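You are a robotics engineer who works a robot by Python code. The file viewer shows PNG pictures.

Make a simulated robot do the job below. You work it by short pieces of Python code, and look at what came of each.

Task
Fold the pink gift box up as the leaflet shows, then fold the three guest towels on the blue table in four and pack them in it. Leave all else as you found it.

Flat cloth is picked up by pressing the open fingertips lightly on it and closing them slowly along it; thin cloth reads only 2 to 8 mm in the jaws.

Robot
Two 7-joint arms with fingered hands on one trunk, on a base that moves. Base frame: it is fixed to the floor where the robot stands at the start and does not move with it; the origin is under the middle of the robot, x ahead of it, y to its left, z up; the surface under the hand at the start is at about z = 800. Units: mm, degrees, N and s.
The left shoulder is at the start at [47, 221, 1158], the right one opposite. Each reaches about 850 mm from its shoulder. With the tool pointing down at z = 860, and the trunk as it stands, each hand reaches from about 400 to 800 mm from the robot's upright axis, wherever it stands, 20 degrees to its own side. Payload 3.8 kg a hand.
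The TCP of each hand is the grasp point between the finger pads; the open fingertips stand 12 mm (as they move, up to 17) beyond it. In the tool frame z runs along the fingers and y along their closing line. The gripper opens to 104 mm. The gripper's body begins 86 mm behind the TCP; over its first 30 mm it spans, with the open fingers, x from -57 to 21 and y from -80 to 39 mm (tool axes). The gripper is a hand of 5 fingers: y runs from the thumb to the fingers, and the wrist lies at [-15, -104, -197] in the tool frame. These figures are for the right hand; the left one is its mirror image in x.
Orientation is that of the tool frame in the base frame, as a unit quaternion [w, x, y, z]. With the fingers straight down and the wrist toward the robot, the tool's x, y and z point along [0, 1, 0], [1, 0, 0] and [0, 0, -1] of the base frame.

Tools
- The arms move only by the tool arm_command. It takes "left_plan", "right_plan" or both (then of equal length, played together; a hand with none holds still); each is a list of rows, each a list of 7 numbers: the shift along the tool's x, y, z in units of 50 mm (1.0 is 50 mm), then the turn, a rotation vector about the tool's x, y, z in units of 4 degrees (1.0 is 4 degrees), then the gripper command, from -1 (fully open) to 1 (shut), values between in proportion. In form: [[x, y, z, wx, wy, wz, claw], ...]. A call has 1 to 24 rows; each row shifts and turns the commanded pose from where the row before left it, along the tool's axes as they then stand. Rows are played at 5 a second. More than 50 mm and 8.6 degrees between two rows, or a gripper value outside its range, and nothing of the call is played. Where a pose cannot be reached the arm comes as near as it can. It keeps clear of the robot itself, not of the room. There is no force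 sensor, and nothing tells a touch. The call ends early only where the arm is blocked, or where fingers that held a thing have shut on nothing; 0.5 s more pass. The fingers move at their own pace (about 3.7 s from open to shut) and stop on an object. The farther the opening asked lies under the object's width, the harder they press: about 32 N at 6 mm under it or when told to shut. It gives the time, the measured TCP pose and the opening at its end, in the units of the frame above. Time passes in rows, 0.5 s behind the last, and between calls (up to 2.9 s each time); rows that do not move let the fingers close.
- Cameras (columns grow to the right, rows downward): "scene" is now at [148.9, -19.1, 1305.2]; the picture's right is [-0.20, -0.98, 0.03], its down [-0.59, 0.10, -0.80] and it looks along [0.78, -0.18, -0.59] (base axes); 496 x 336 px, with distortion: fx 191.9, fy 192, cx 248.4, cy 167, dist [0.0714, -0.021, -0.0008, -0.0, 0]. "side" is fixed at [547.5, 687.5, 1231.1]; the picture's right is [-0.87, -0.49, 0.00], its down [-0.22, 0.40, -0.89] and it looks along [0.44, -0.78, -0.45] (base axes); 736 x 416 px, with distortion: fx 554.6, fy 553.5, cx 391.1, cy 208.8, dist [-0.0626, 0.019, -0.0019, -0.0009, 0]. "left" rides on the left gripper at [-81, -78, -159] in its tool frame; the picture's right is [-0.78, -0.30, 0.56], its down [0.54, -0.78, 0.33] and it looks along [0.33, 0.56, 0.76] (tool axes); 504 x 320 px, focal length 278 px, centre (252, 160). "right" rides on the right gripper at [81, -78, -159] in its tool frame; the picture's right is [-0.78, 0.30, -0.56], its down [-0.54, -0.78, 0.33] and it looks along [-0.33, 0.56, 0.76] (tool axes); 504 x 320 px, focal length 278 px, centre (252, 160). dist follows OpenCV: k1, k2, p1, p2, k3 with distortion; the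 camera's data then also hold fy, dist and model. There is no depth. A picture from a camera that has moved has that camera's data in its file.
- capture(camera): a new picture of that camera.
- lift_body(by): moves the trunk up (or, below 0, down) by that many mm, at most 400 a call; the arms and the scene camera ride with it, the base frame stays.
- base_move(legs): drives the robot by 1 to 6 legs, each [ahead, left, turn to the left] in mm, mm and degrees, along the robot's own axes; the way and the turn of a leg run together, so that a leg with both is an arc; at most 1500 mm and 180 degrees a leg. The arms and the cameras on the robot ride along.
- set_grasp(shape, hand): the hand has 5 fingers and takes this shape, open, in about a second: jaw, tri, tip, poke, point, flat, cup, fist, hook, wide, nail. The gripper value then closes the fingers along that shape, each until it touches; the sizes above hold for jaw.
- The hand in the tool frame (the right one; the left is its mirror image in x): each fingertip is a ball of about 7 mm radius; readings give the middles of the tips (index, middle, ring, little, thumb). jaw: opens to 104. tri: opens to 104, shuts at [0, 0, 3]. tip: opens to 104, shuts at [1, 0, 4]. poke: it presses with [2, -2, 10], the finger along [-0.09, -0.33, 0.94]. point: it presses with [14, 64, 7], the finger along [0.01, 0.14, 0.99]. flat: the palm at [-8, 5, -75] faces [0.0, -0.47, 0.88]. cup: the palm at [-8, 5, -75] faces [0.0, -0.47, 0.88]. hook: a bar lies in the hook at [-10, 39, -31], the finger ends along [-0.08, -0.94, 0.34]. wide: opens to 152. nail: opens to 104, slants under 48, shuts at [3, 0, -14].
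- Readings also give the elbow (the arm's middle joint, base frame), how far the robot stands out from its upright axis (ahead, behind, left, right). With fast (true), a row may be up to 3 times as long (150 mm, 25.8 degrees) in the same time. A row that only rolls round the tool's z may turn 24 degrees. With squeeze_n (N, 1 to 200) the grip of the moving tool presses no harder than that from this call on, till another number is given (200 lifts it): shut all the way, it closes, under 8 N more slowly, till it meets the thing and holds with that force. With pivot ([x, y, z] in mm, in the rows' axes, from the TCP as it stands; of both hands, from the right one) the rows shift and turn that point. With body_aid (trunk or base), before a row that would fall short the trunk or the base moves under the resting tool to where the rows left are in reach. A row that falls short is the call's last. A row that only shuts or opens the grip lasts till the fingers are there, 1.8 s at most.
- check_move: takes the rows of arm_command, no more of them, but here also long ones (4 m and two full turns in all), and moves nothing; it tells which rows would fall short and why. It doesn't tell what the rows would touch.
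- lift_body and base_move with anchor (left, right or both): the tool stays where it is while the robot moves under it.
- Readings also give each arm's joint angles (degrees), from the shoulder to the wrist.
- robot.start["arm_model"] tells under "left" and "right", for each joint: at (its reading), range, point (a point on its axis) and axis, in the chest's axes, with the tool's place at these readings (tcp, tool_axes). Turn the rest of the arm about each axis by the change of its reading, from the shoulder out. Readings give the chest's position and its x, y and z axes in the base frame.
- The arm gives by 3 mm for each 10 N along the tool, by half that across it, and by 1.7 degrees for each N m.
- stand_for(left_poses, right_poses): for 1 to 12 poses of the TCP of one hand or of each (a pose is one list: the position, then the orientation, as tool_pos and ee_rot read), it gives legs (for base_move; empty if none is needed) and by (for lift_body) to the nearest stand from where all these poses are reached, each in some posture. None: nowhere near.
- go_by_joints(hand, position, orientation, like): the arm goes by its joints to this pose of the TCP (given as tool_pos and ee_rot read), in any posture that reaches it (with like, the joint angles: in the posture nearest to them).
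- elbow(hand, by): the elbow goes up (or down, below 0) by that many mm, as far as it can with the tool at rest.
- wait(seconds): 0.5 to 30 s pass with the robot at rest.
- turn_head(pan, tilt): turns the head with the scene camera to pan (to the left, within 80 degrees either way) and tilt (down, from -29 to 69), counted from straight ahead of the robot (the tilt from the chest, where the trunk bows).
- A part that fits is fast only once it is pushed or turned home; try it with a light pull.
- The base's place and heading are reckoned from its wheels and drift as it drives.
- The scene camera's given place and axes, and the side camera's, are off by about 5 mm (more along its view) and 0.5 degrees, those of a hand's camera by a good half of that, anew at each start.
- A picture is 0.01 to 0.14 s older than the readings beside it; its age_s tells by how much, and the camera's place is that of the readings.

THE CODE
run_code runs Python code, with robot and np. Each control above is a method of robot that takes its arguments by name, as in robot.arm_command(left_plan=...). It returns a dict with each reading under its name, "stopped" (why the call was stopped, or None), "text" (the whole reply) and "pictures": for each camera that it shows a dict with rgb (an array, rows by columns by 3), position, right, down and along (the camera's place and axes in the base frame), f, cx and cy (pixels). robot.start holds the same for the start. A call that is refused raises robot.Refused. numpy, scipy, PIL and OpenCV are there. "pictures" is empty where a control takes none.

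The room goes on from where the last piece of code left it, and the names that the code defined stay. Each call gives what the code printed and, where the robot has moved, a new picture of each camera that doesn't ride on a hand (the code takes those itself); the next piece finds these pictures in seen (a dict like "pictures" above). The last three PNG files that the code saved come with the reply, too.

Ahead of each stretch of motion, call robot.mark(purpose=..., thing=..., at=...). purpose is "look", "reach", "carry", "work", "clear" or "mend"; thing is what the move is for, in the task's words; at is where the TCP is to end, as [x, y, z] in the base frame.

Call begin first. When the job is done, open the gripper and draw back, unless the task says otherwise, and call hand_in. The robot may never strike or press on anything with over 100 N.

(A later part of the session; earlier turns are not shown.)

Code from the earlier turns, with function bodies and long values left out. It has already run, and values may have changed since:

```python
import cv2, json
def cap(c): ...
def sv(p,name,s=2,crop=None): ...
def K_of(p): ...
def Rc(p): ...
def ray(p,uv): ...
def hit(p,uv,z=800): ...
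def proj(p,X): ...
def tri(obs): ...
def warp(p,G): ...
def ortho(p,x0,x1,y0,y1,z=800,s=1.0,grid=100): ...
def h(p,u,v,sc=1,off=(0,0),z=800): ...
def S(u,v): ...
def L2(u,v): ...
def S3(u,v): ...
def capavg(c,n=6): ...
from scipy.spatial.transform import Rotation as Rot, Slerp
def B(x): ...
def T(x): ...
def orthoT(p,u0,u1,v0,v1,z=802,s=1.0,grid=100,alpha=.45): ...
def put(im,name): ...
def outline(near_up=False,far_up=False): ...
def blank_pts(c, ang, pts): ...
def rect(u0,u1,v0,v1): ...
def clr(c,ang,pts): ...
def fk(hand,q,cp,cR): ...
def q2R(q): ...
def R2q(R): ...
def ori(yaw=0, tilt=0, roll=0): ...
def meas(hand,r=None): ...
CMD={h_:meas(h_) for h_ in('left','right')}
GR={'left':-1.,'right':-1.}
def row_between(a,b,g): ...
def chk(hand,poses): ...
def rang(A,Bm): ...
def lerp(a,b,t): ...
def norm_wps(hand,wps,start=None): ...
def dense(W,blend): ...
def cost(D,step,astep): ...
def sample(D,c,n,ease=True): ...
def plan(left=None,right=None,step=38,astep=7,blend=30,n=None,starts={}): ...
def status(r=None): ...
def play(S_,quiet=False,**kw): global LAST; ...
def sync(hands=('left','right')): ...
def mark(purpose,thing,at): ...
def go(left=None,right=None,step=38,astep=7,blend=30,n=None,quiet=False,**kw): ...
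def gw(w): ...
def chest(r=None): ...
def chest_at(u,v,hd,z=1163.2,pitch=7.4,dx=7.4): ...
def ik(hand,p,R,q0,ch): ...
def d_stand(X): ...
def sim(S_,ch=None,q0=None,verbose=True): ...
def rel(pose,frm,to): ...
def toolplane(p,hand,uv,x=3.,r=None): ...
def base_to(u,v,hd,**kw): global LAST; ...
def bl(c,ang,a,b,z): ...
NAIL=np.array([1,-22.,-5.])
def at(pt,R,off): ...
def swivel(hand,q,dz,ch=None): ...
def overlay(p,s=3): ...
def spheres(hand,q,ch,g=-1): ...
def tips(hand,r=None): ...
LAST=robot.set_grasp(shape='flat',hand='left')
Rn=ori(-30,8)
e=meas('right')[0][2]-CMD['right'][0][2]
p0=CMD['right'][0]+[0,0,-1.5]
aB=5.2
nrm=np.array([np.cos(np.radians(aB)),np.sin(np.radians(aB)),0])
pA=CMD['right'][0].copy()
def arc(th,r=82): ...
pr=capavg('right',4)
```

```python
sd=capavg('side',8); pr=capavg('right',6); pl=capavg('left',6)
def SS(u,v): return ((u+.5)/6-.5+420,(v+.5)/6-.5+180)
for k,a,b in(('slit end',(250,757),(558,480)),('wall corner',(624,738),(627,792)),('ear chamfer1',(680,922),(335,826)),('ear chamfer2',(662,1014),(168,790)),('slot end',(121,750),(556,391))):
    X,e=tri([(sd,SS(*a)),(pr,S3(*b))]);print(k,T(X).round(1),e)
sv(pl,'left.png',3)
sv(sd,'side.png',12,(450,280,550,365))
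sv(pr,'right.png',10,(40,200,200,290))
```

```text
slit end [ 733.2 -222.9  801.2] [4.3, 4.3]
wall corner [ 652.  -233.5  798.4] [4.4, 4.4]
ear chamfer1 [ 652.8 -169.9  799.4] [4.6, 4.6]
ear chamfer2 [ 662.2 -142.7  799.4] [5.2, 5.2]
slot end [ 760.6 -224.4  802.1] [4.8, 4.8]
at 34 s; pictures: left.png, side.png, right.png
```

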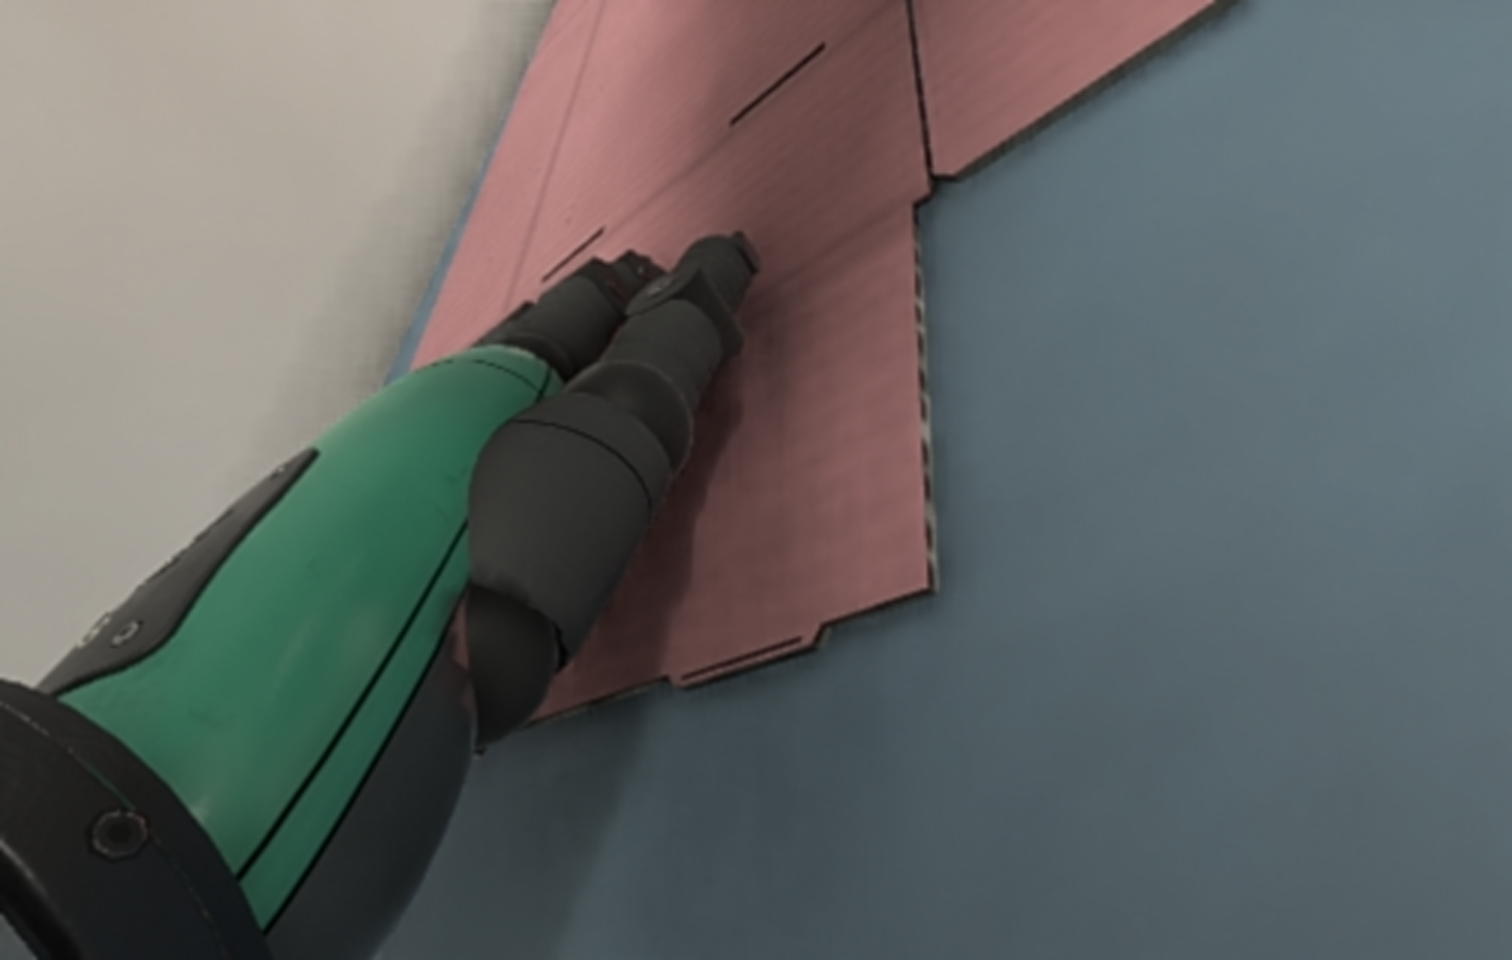

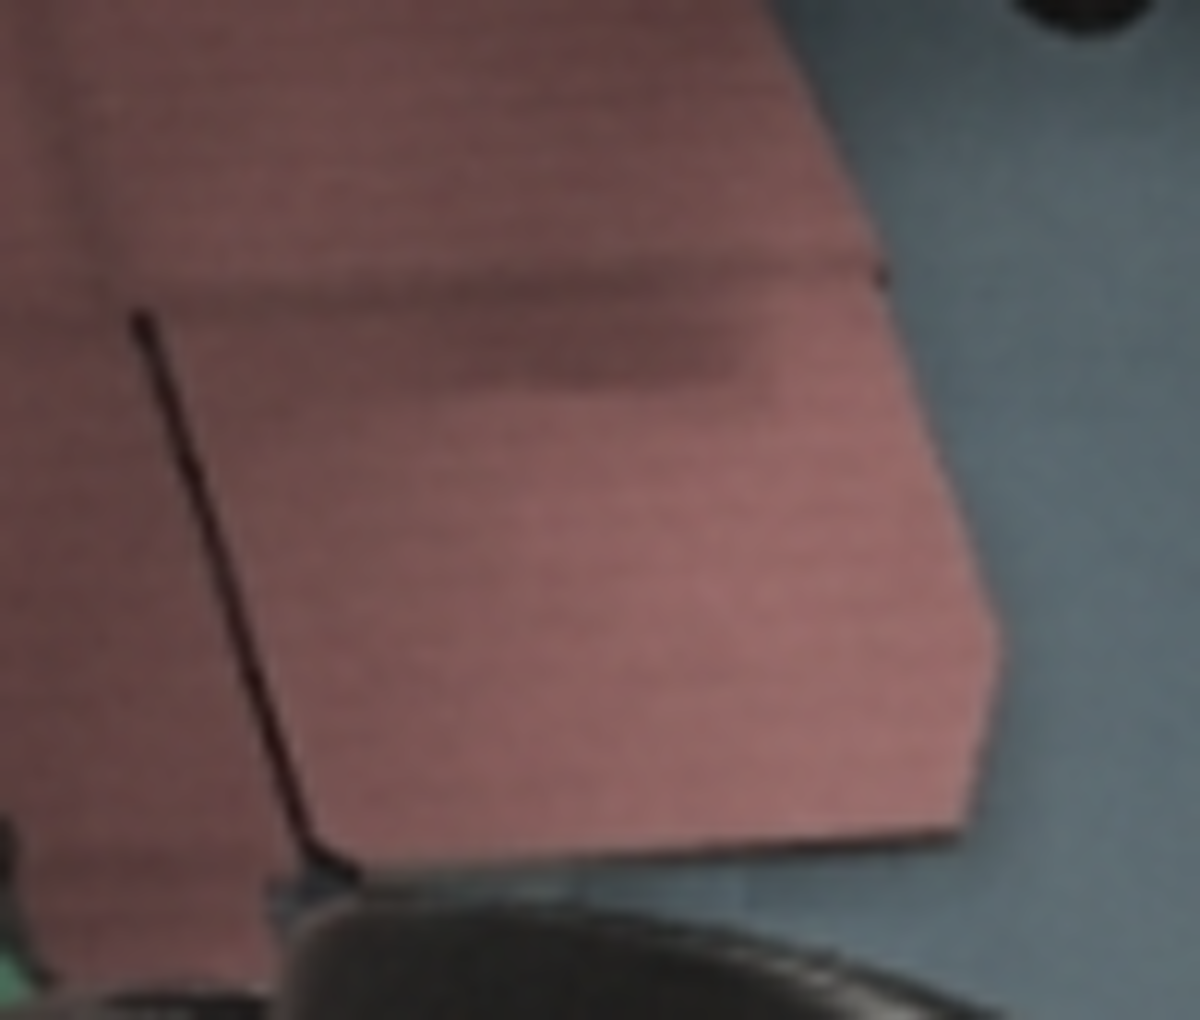

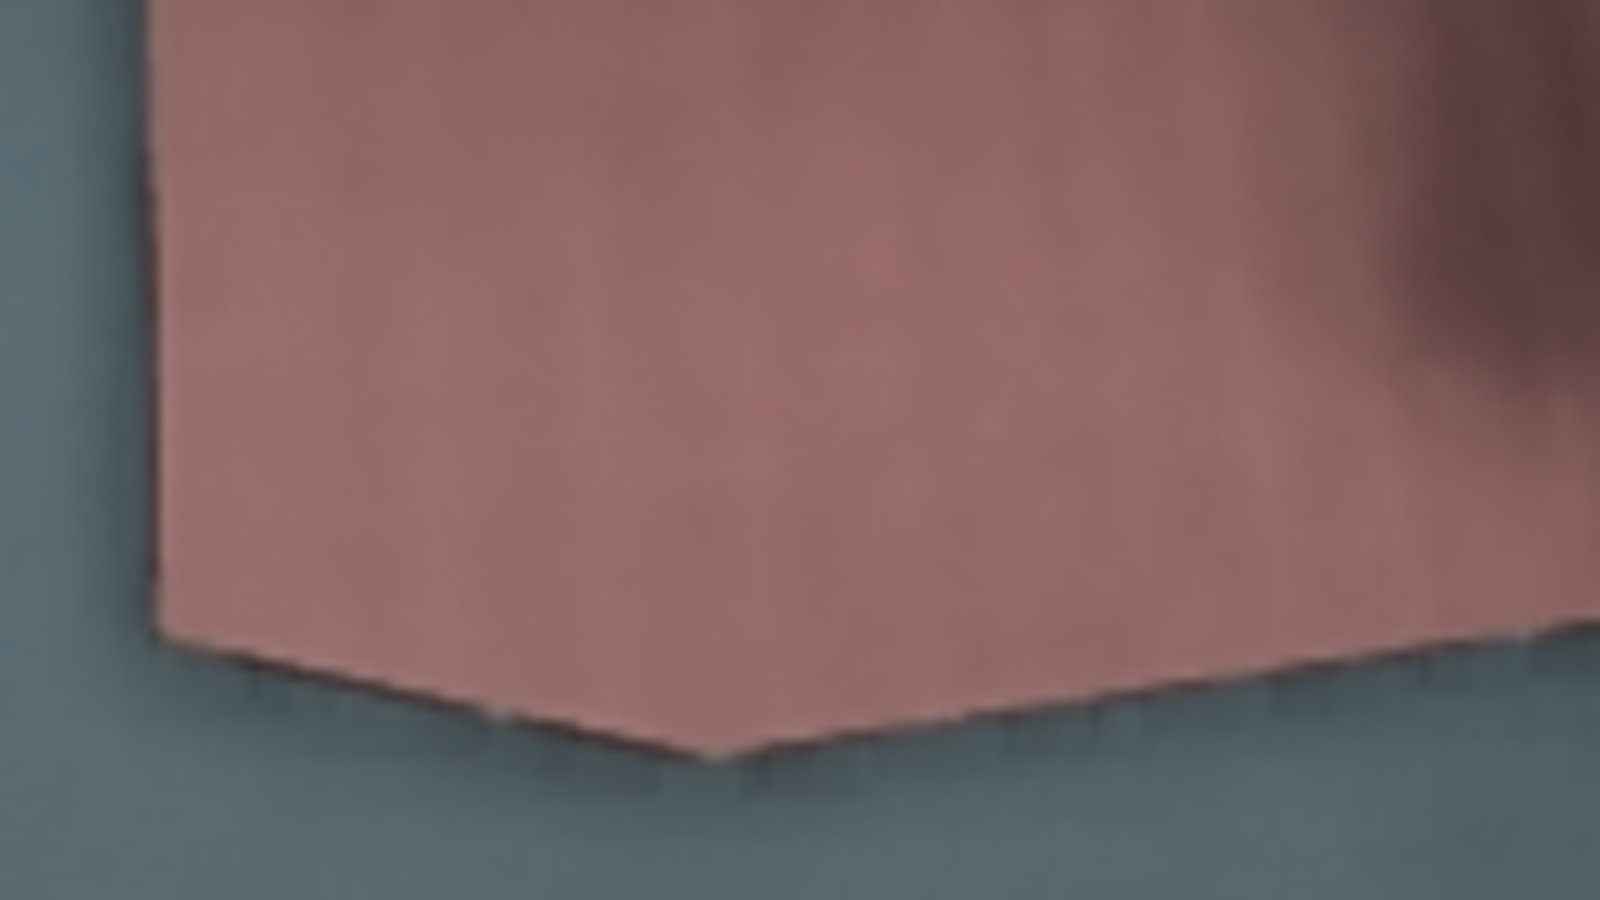

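```python
for k,uv in dict(slit=(558,480),wallc=(627,792),ch1=(335,826),ch2=(168,790),eartip=(165,492),slot1=(556,391),slot4=(487,53)).items(): print(k,T(hit(pr,[S3(*uv)],803.5)).round(1))
ch1=T(hit(pr,[S3(335,826)],803.5));ch2=T(hit(pr,[S3(168,790)],803.5))
E=(ch1+ch2)/2; d=ch2-ch1; nE=np.array([d[1],-d[0],0]);nE/=np.linalg.norm(nE); print(E,nE,np.degrees(np.arctan2(nE[1],nE[0])))
Rn=ori(-24,8)
N0=at(np.r_[(E-nE*11)[:2],796.0],Rn,NAIL)
S1=plan(left=[(CMD['left'][0]+[-1,0,-3],)],right=[(N0[0]+[-3,-5,30],Rn),(N0[0]+[0,0,8],),N0],step=18,blend=12);sim(S1)
mark("mend","ear of the pink gift box",N0[0])
play(S1); print(tips('left'));print(tips('right'),LAST['right_fingertips'])
pr=capavg('right',4); sv(pr,'right.png',8,(170,170,300,300))
sv(capavg('side',4),'side.png',10,(490,280,600,370))
sv(capavg('left',4),'left.png',3)
```

```text
slit [ 735.9 -225.3  803.5]
wallc [ 655.1 -233.6  803.5]
ch1 [ 656.5 -171.2  803.5]
ch2 [ 666.3 -144.6  803.5]
eartip [ 723.4 -140.2  803.5]
slot1 [ 764.4 -227.9  803.5]
slot4 [ 897.4 -217.5  803.5]
[ 661.39892558 -157.90293696  803.5       ] [ 0.93919914 -0.34337293  0.        ] -20.082504782898866
8 rows {'left ik': (0, 7, ''), 'left stand': (275, 6, 'fing'), 'left table': (27, 6, 'knuck'), 'left wall': (197, 0, 'fing'), 'right ik': (0, 7, ''), 'right stand': (21, 0, 'fore'), 'right table': (60, 7, 'knuck'), 'right wall': (333, 0, 'fing'), 'arms': (42, 7, 'cam/cam')}
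   left [ 61.  15. -53.  46.  89. -50. -66.] elbow [439. 176. 999.]
   right [ 48.  23. -65. 100.   1. -93.  82.] elbow [ 375. -406.  954.]
NOTE ["left joints allow a turn about the tool's z of: [10.0, -20.0]", "right joints allow a turn about the tool's z of: [60.0, -240.0]"]
left tcp [792.1 -70.4 767.3] err [2.8 0.2 5.7] 1.7 w 95.9 elb [438. 178. 998.] q [60, 15, -52, 47, 90, -49, -67]
right tcp [ 671.8 -163.7  795.9] err [0.6 0.5 1.8] 0.1 w 35.2 elb [ 376. -404.  953.] q [48, 22, -65, 100, 1, -93, 82]
[[ 810.5 -158.6  812.5]
 [ 833.3 -161.1  812.6]
 [ 850.6 -143.7  815.1]
 [ 862.1 -111.6  820.7]
 [ 766.5 -127.5  823.3]]
[[ 693.2 -170.9  813.4]
 [ 658.7 -167.9  841.4]
 [ 648.1 -181.   849.3]
 [ 642.3 -188.7  856.2]
 [ 647.5 -152.5  807.9]] [[2.1, 24.7, -14.2], [-9.1, -3.8, -46.5], [-25.4, -7.1, -54.9], [-34.8, -8.3, -62.1], [0.4, -24.8, -15.6]]
at 36 s; pictures: scene, side, right.png, side.png, left.png
```

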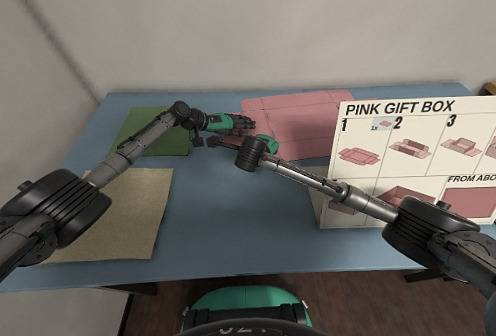

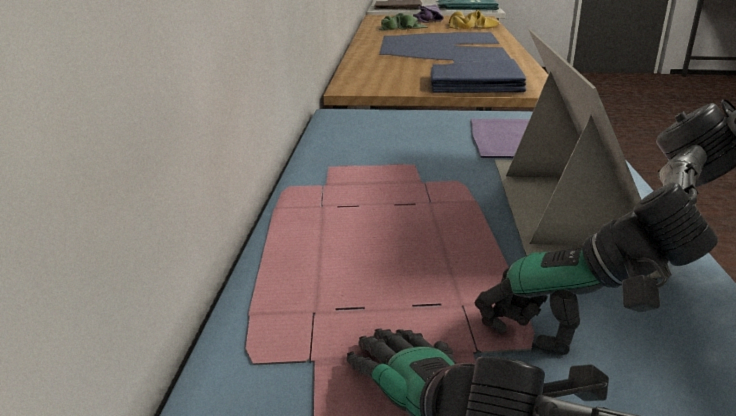

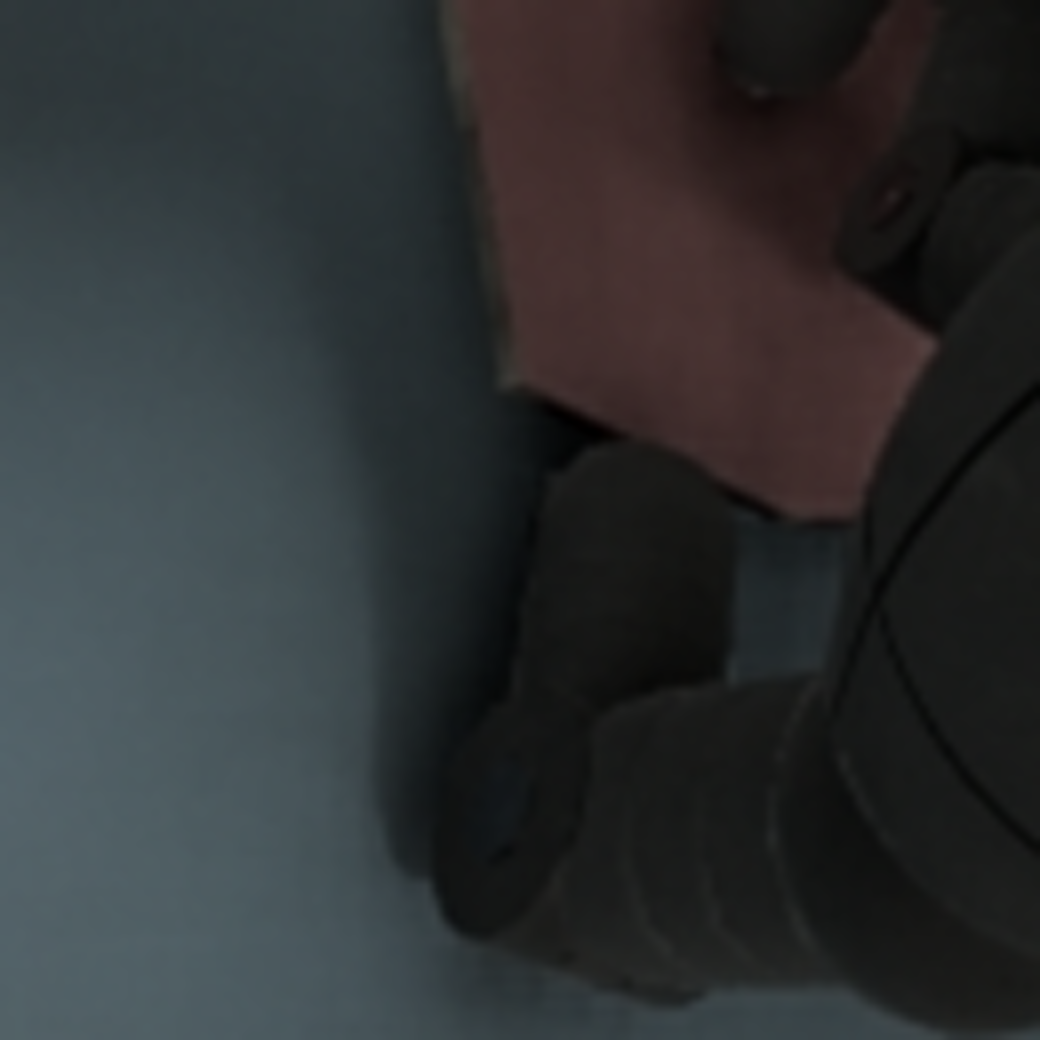

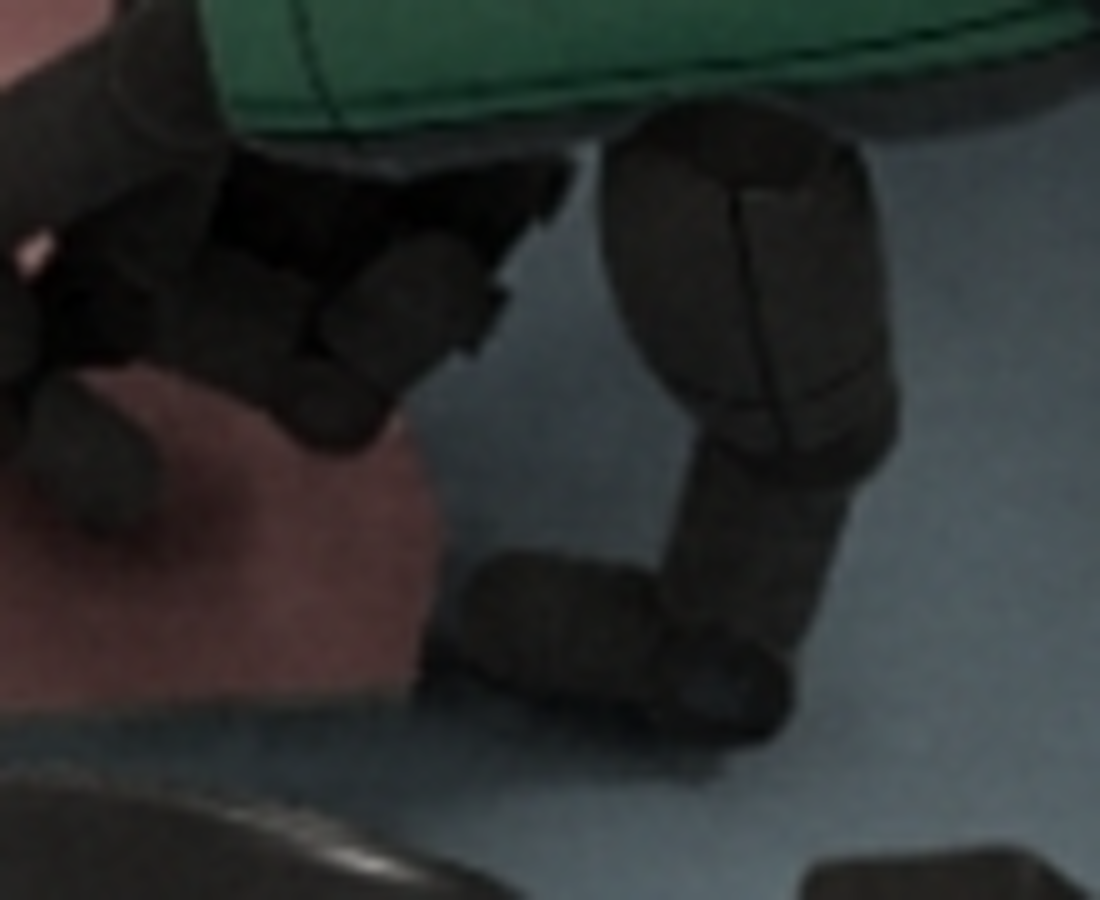

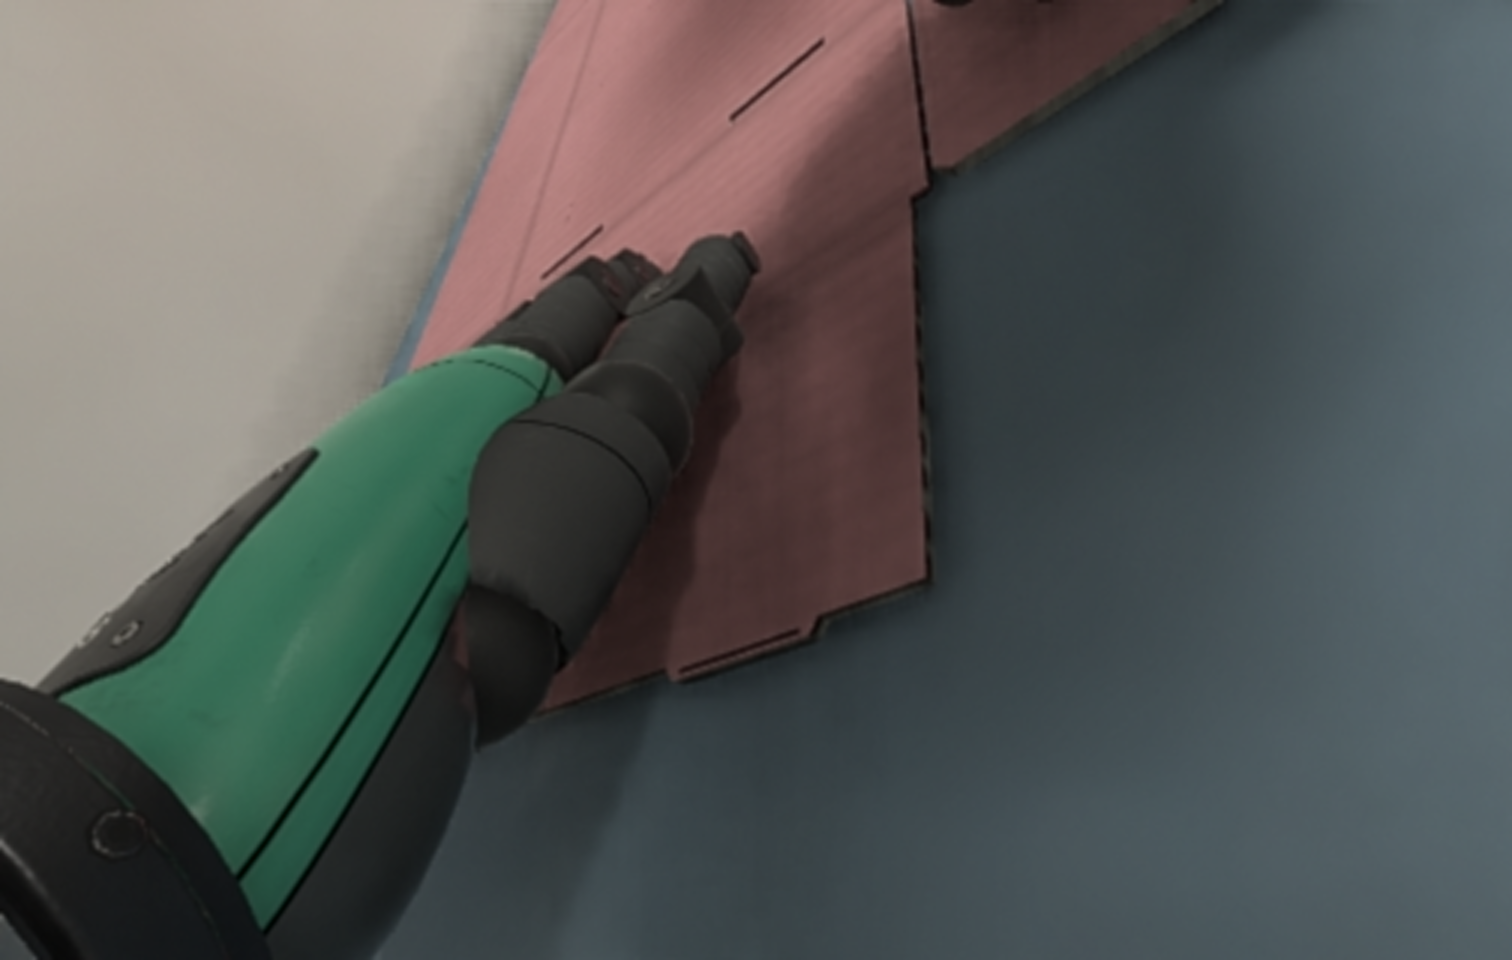

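```python
p0=CMD['right'][0].copy()
mark("work","ear of the pink gift box",p0+nE*11)
go(right=[(p0+nE*11,)],n=2); print(tips('right'),LAST['right_fingertips'])
prA=capavg('right',4); sdA=capavg('side',4)
go(right=[(p0+nE*11.5+[0,0,4],),(p0+nE*12.5+[0,0,11],)],n=4,blend=0); print(tips('right'),LAST['right_fingertips'])
prB=capavg('right',4); sdB=capavg('side',4)
def crop(p,c,s,gam=.7): 
    im=p['rgb'][c[1]:c[3],c[0]:c[2]]; im=(255*(im/255.)**gam).astype(np.uint8); return cv2.resize(im,None,fx=s,fy=s,interpolation=cv2.INTER_CUBIC)
put(np.hstack([crop(prA,(190,170,290,280),7),crop(prB,(190,170,290,280),7)]),'right.png')
put(np.hstack([crop(sdA,(480,290,580,370),8),crop(sdB,(480,290,580,370),8)]),'side.png')
sv(capavg('left',4),'left.png',3)
```

```text
NOTE ["right joints allow a turn about the tool's z of: [50.0, -230.0]"]
left tcp [791.8 -70.7 767.7] err [ 2.5 -0.1  6.1] 1.7 w 0.0 elb [438. 177. 998.] q [60, 15, -52, 47, 90, -49, -67]
right tcp [ 678.8 -166.2  797. ] err [-2.8  1.8  2.9] 0.2 w 36.9 elb [ 377. -404.  955.] q [49, 22, -64, 98, 2, -92, 81]
[[ 700.2 -173.4  814.4]
 [ 665.8 -170.5  842.5]
 [ 655.2 -183.6  850.4]
 [ 649.4 -191.3  857.4]
 [ 651.9 -153.5  808.2]] [[2.1, 24.7, -14.2], [-9.1, -3.8, -46.5], [-25.4, -7.1, -54.9], [-34.8, -8.3, -62.1], [0.7, -27.9, -15.1]]
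NOTE ["right joints allow a turn about the tool's z of: [60.0, -230.0]"]
left tcp [793.3 -70.5 767.4] err [4.  0.2 5.8] 1.9 w 0.0 elb [439. 178. 998.] q [60, 15, -52, 47, 90, -49, -67]
right tcp [ 681.1 -168.   803.6] err [-1.8  0.5 -1.5] 0.1 w 36.3 elb [ 379. -404.  957.] q [49, 22, -64, 99, 2, -92, 80]
[[ 702.5 -175.2  821.1]
 [ 668.1 -172.1  849.1]
 [ 657.5 -185.2  857. ]
 [ 651.7 -192.9  864. ]
 [ 655.6 -155.7  814.7]] [[2.1, 24.7, -14.2], [-9.1, -3.8, -46.5], [-25.4, -7.1, -54.9], [-34.8, -8.3, -62.1], [0.8, -26.5, -14.9]]
at 38 s; pictures: scene, side, right.png, side.png, left.png
```

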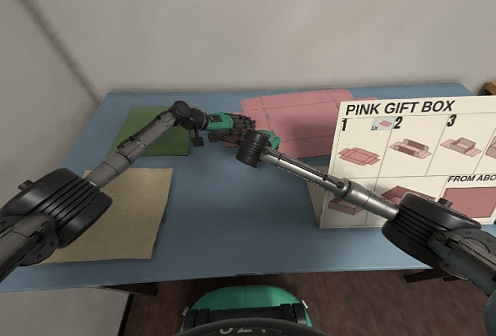

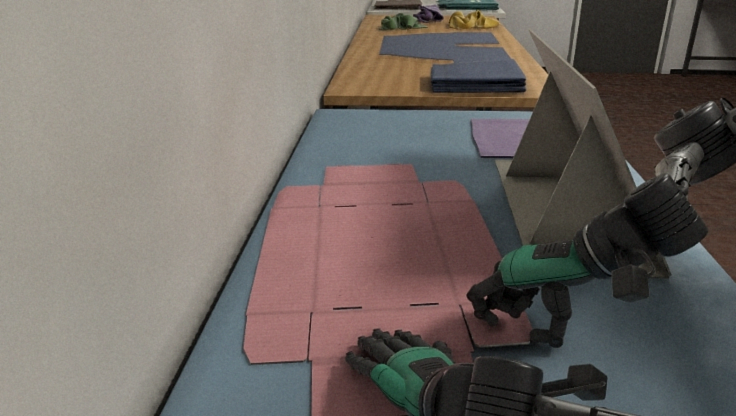

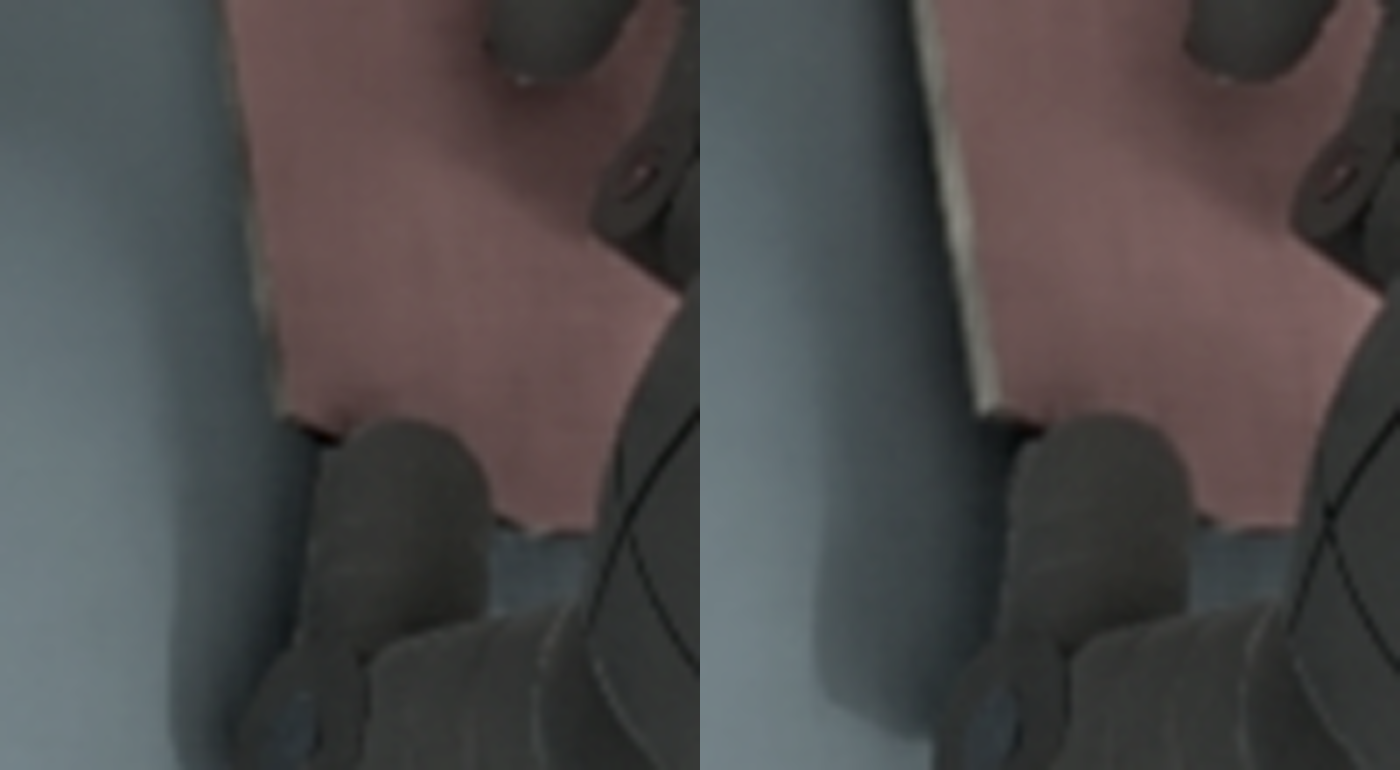

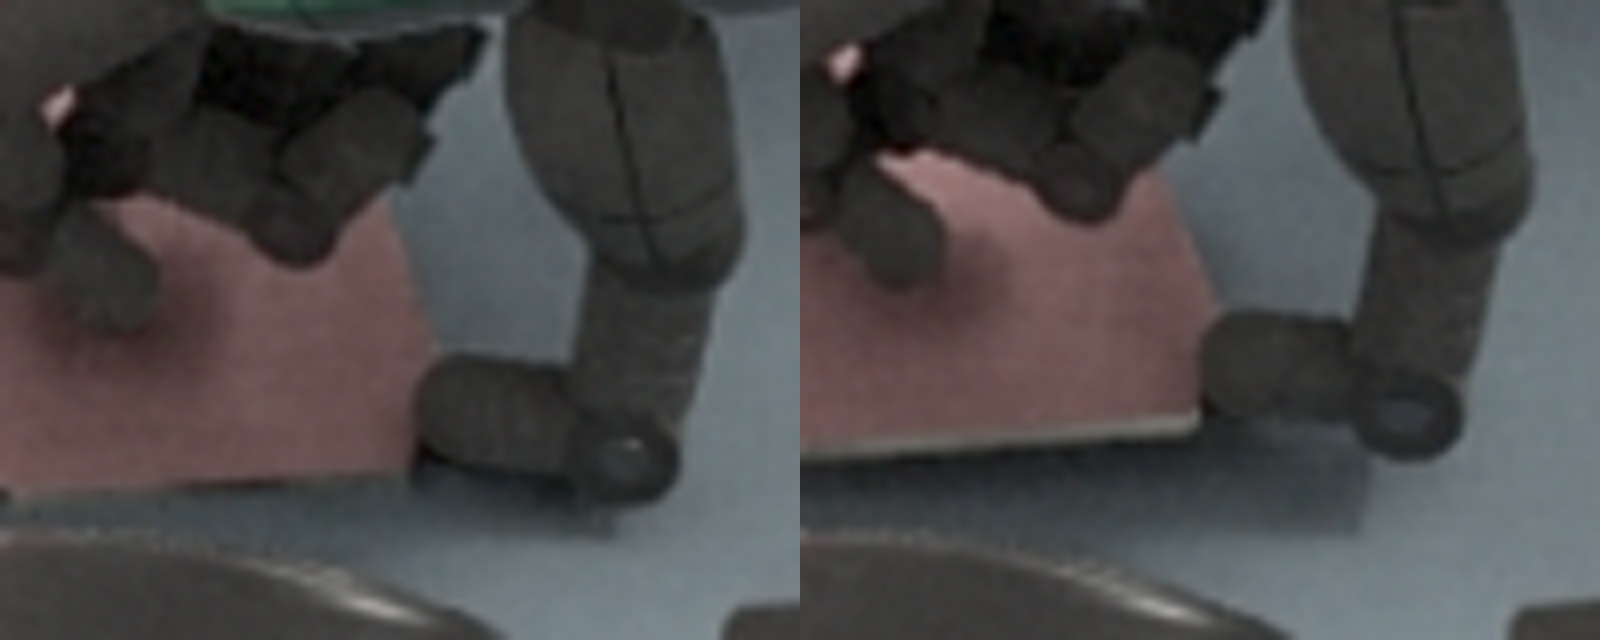

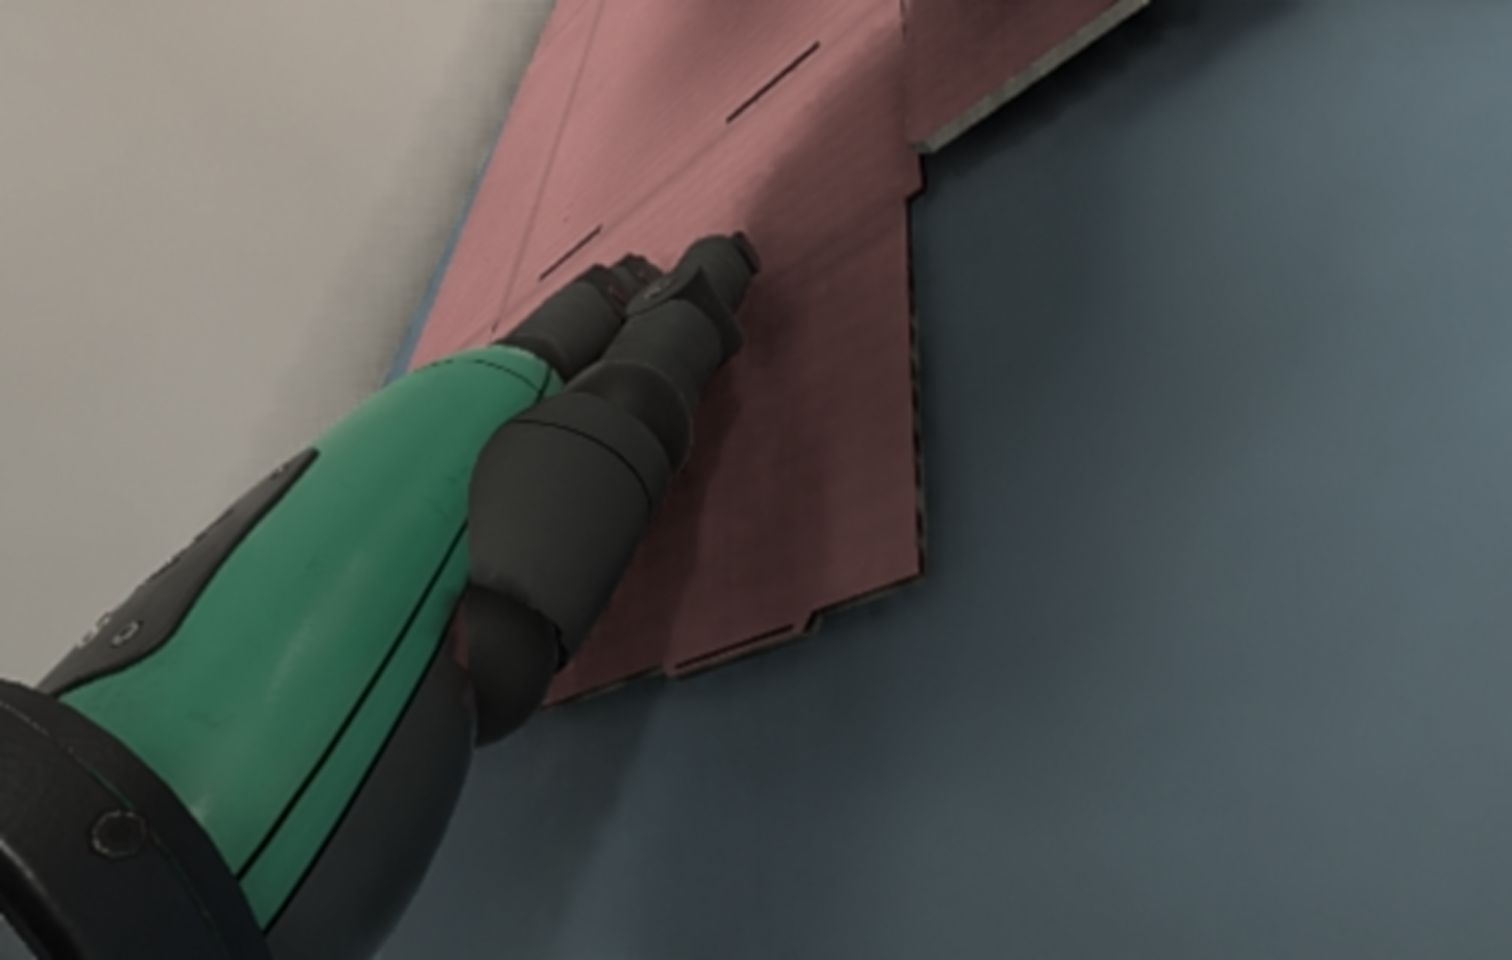

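```python
O=np.array([737.5,-225.5,801.5]); ax_e=np.array([np.cos(np.radians(6)),np.sin(np.radians(6)),0])
Pc=np.array([664.9,-159.4,807.8]); offc=Pc-CMD['right'][0]
def ear_pt(d,shr): 
    v=Rot.from_rotvec(ax_e*np.radians(d)).apply(Pc-O); return O+v*(1-shr/np.linalg.norm(v))
ds=[3,7,12,17,22,27,32,37,41,44]
S1={'right':[(ear_pt(d,d*.035)-offc,Rn,GR['right']) for d in ds]}
print([ear_pt(d,0).round() for d in ds[::3]]); sim(S1)
mark("work","ear of the pink gift box",S1['right'][-1][0])
play(S1); print(tips('right'),LAST['right_fingertips'])
pr=capavg('right',4); sv(pr,'right.png',3)
put(crop(capavg('side',4),(400,220,620,390),6),'side.png')
sv(capavg('left',4),'left.png',2)
```

```text
[array([ 665., -160.,  812.]), array([ 665., -164.,  829.]), array([ 666., -174.,  846.]), array([ 668., -184.,  857.])]
10 rows {'right ik': (0, 9, ''), 'right stand': (30, 0, 'fore'), 'right table': (75, 0, 'knuck'), 'right wall': (324, 8, 'fing'), 'arms': (48, 0, 'cam/cam')}
   right [ 52.  26. -59. 105.   7. -96.  76.] elbow [ 383. -424.  973.]
NOTE ["right joints allow a turn about the tool's z of: [30.0, -230.0]"]
left tcp [793.1 -71.5 767.9] err [ 3.8 -0.8  6.3] 1.9 w 95.9 elb [439. 178. 998.] q [60, 15, -52, 47, 90, -49, -67]
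right tcp [ 686.  -193.1  853. ] err [-0.7  0.9 -0.4] 0.0 w 34.8 elb [ 384. -425.  973.] q [52, 26, -60, 105, 7, -96, 77]
[[ 707.3 -200.3  870.5]
 [ 672.9 -197.2  898.5]
 [ 662.2 -210.3  906.4]
 [ 656.4 -218.   913.3]
 [ 661.4 -180.8  864.5]] [[2.1, 24.7, -14.2], [-9.1, -3.8, -46.5], [-25.4, -7.1, -54.9], [-34.8, -8.3, -62.1], [1.2, -25.6, -15.2]]
at 40 s; pictures: scene, side, right.png, side.png, left.png
```

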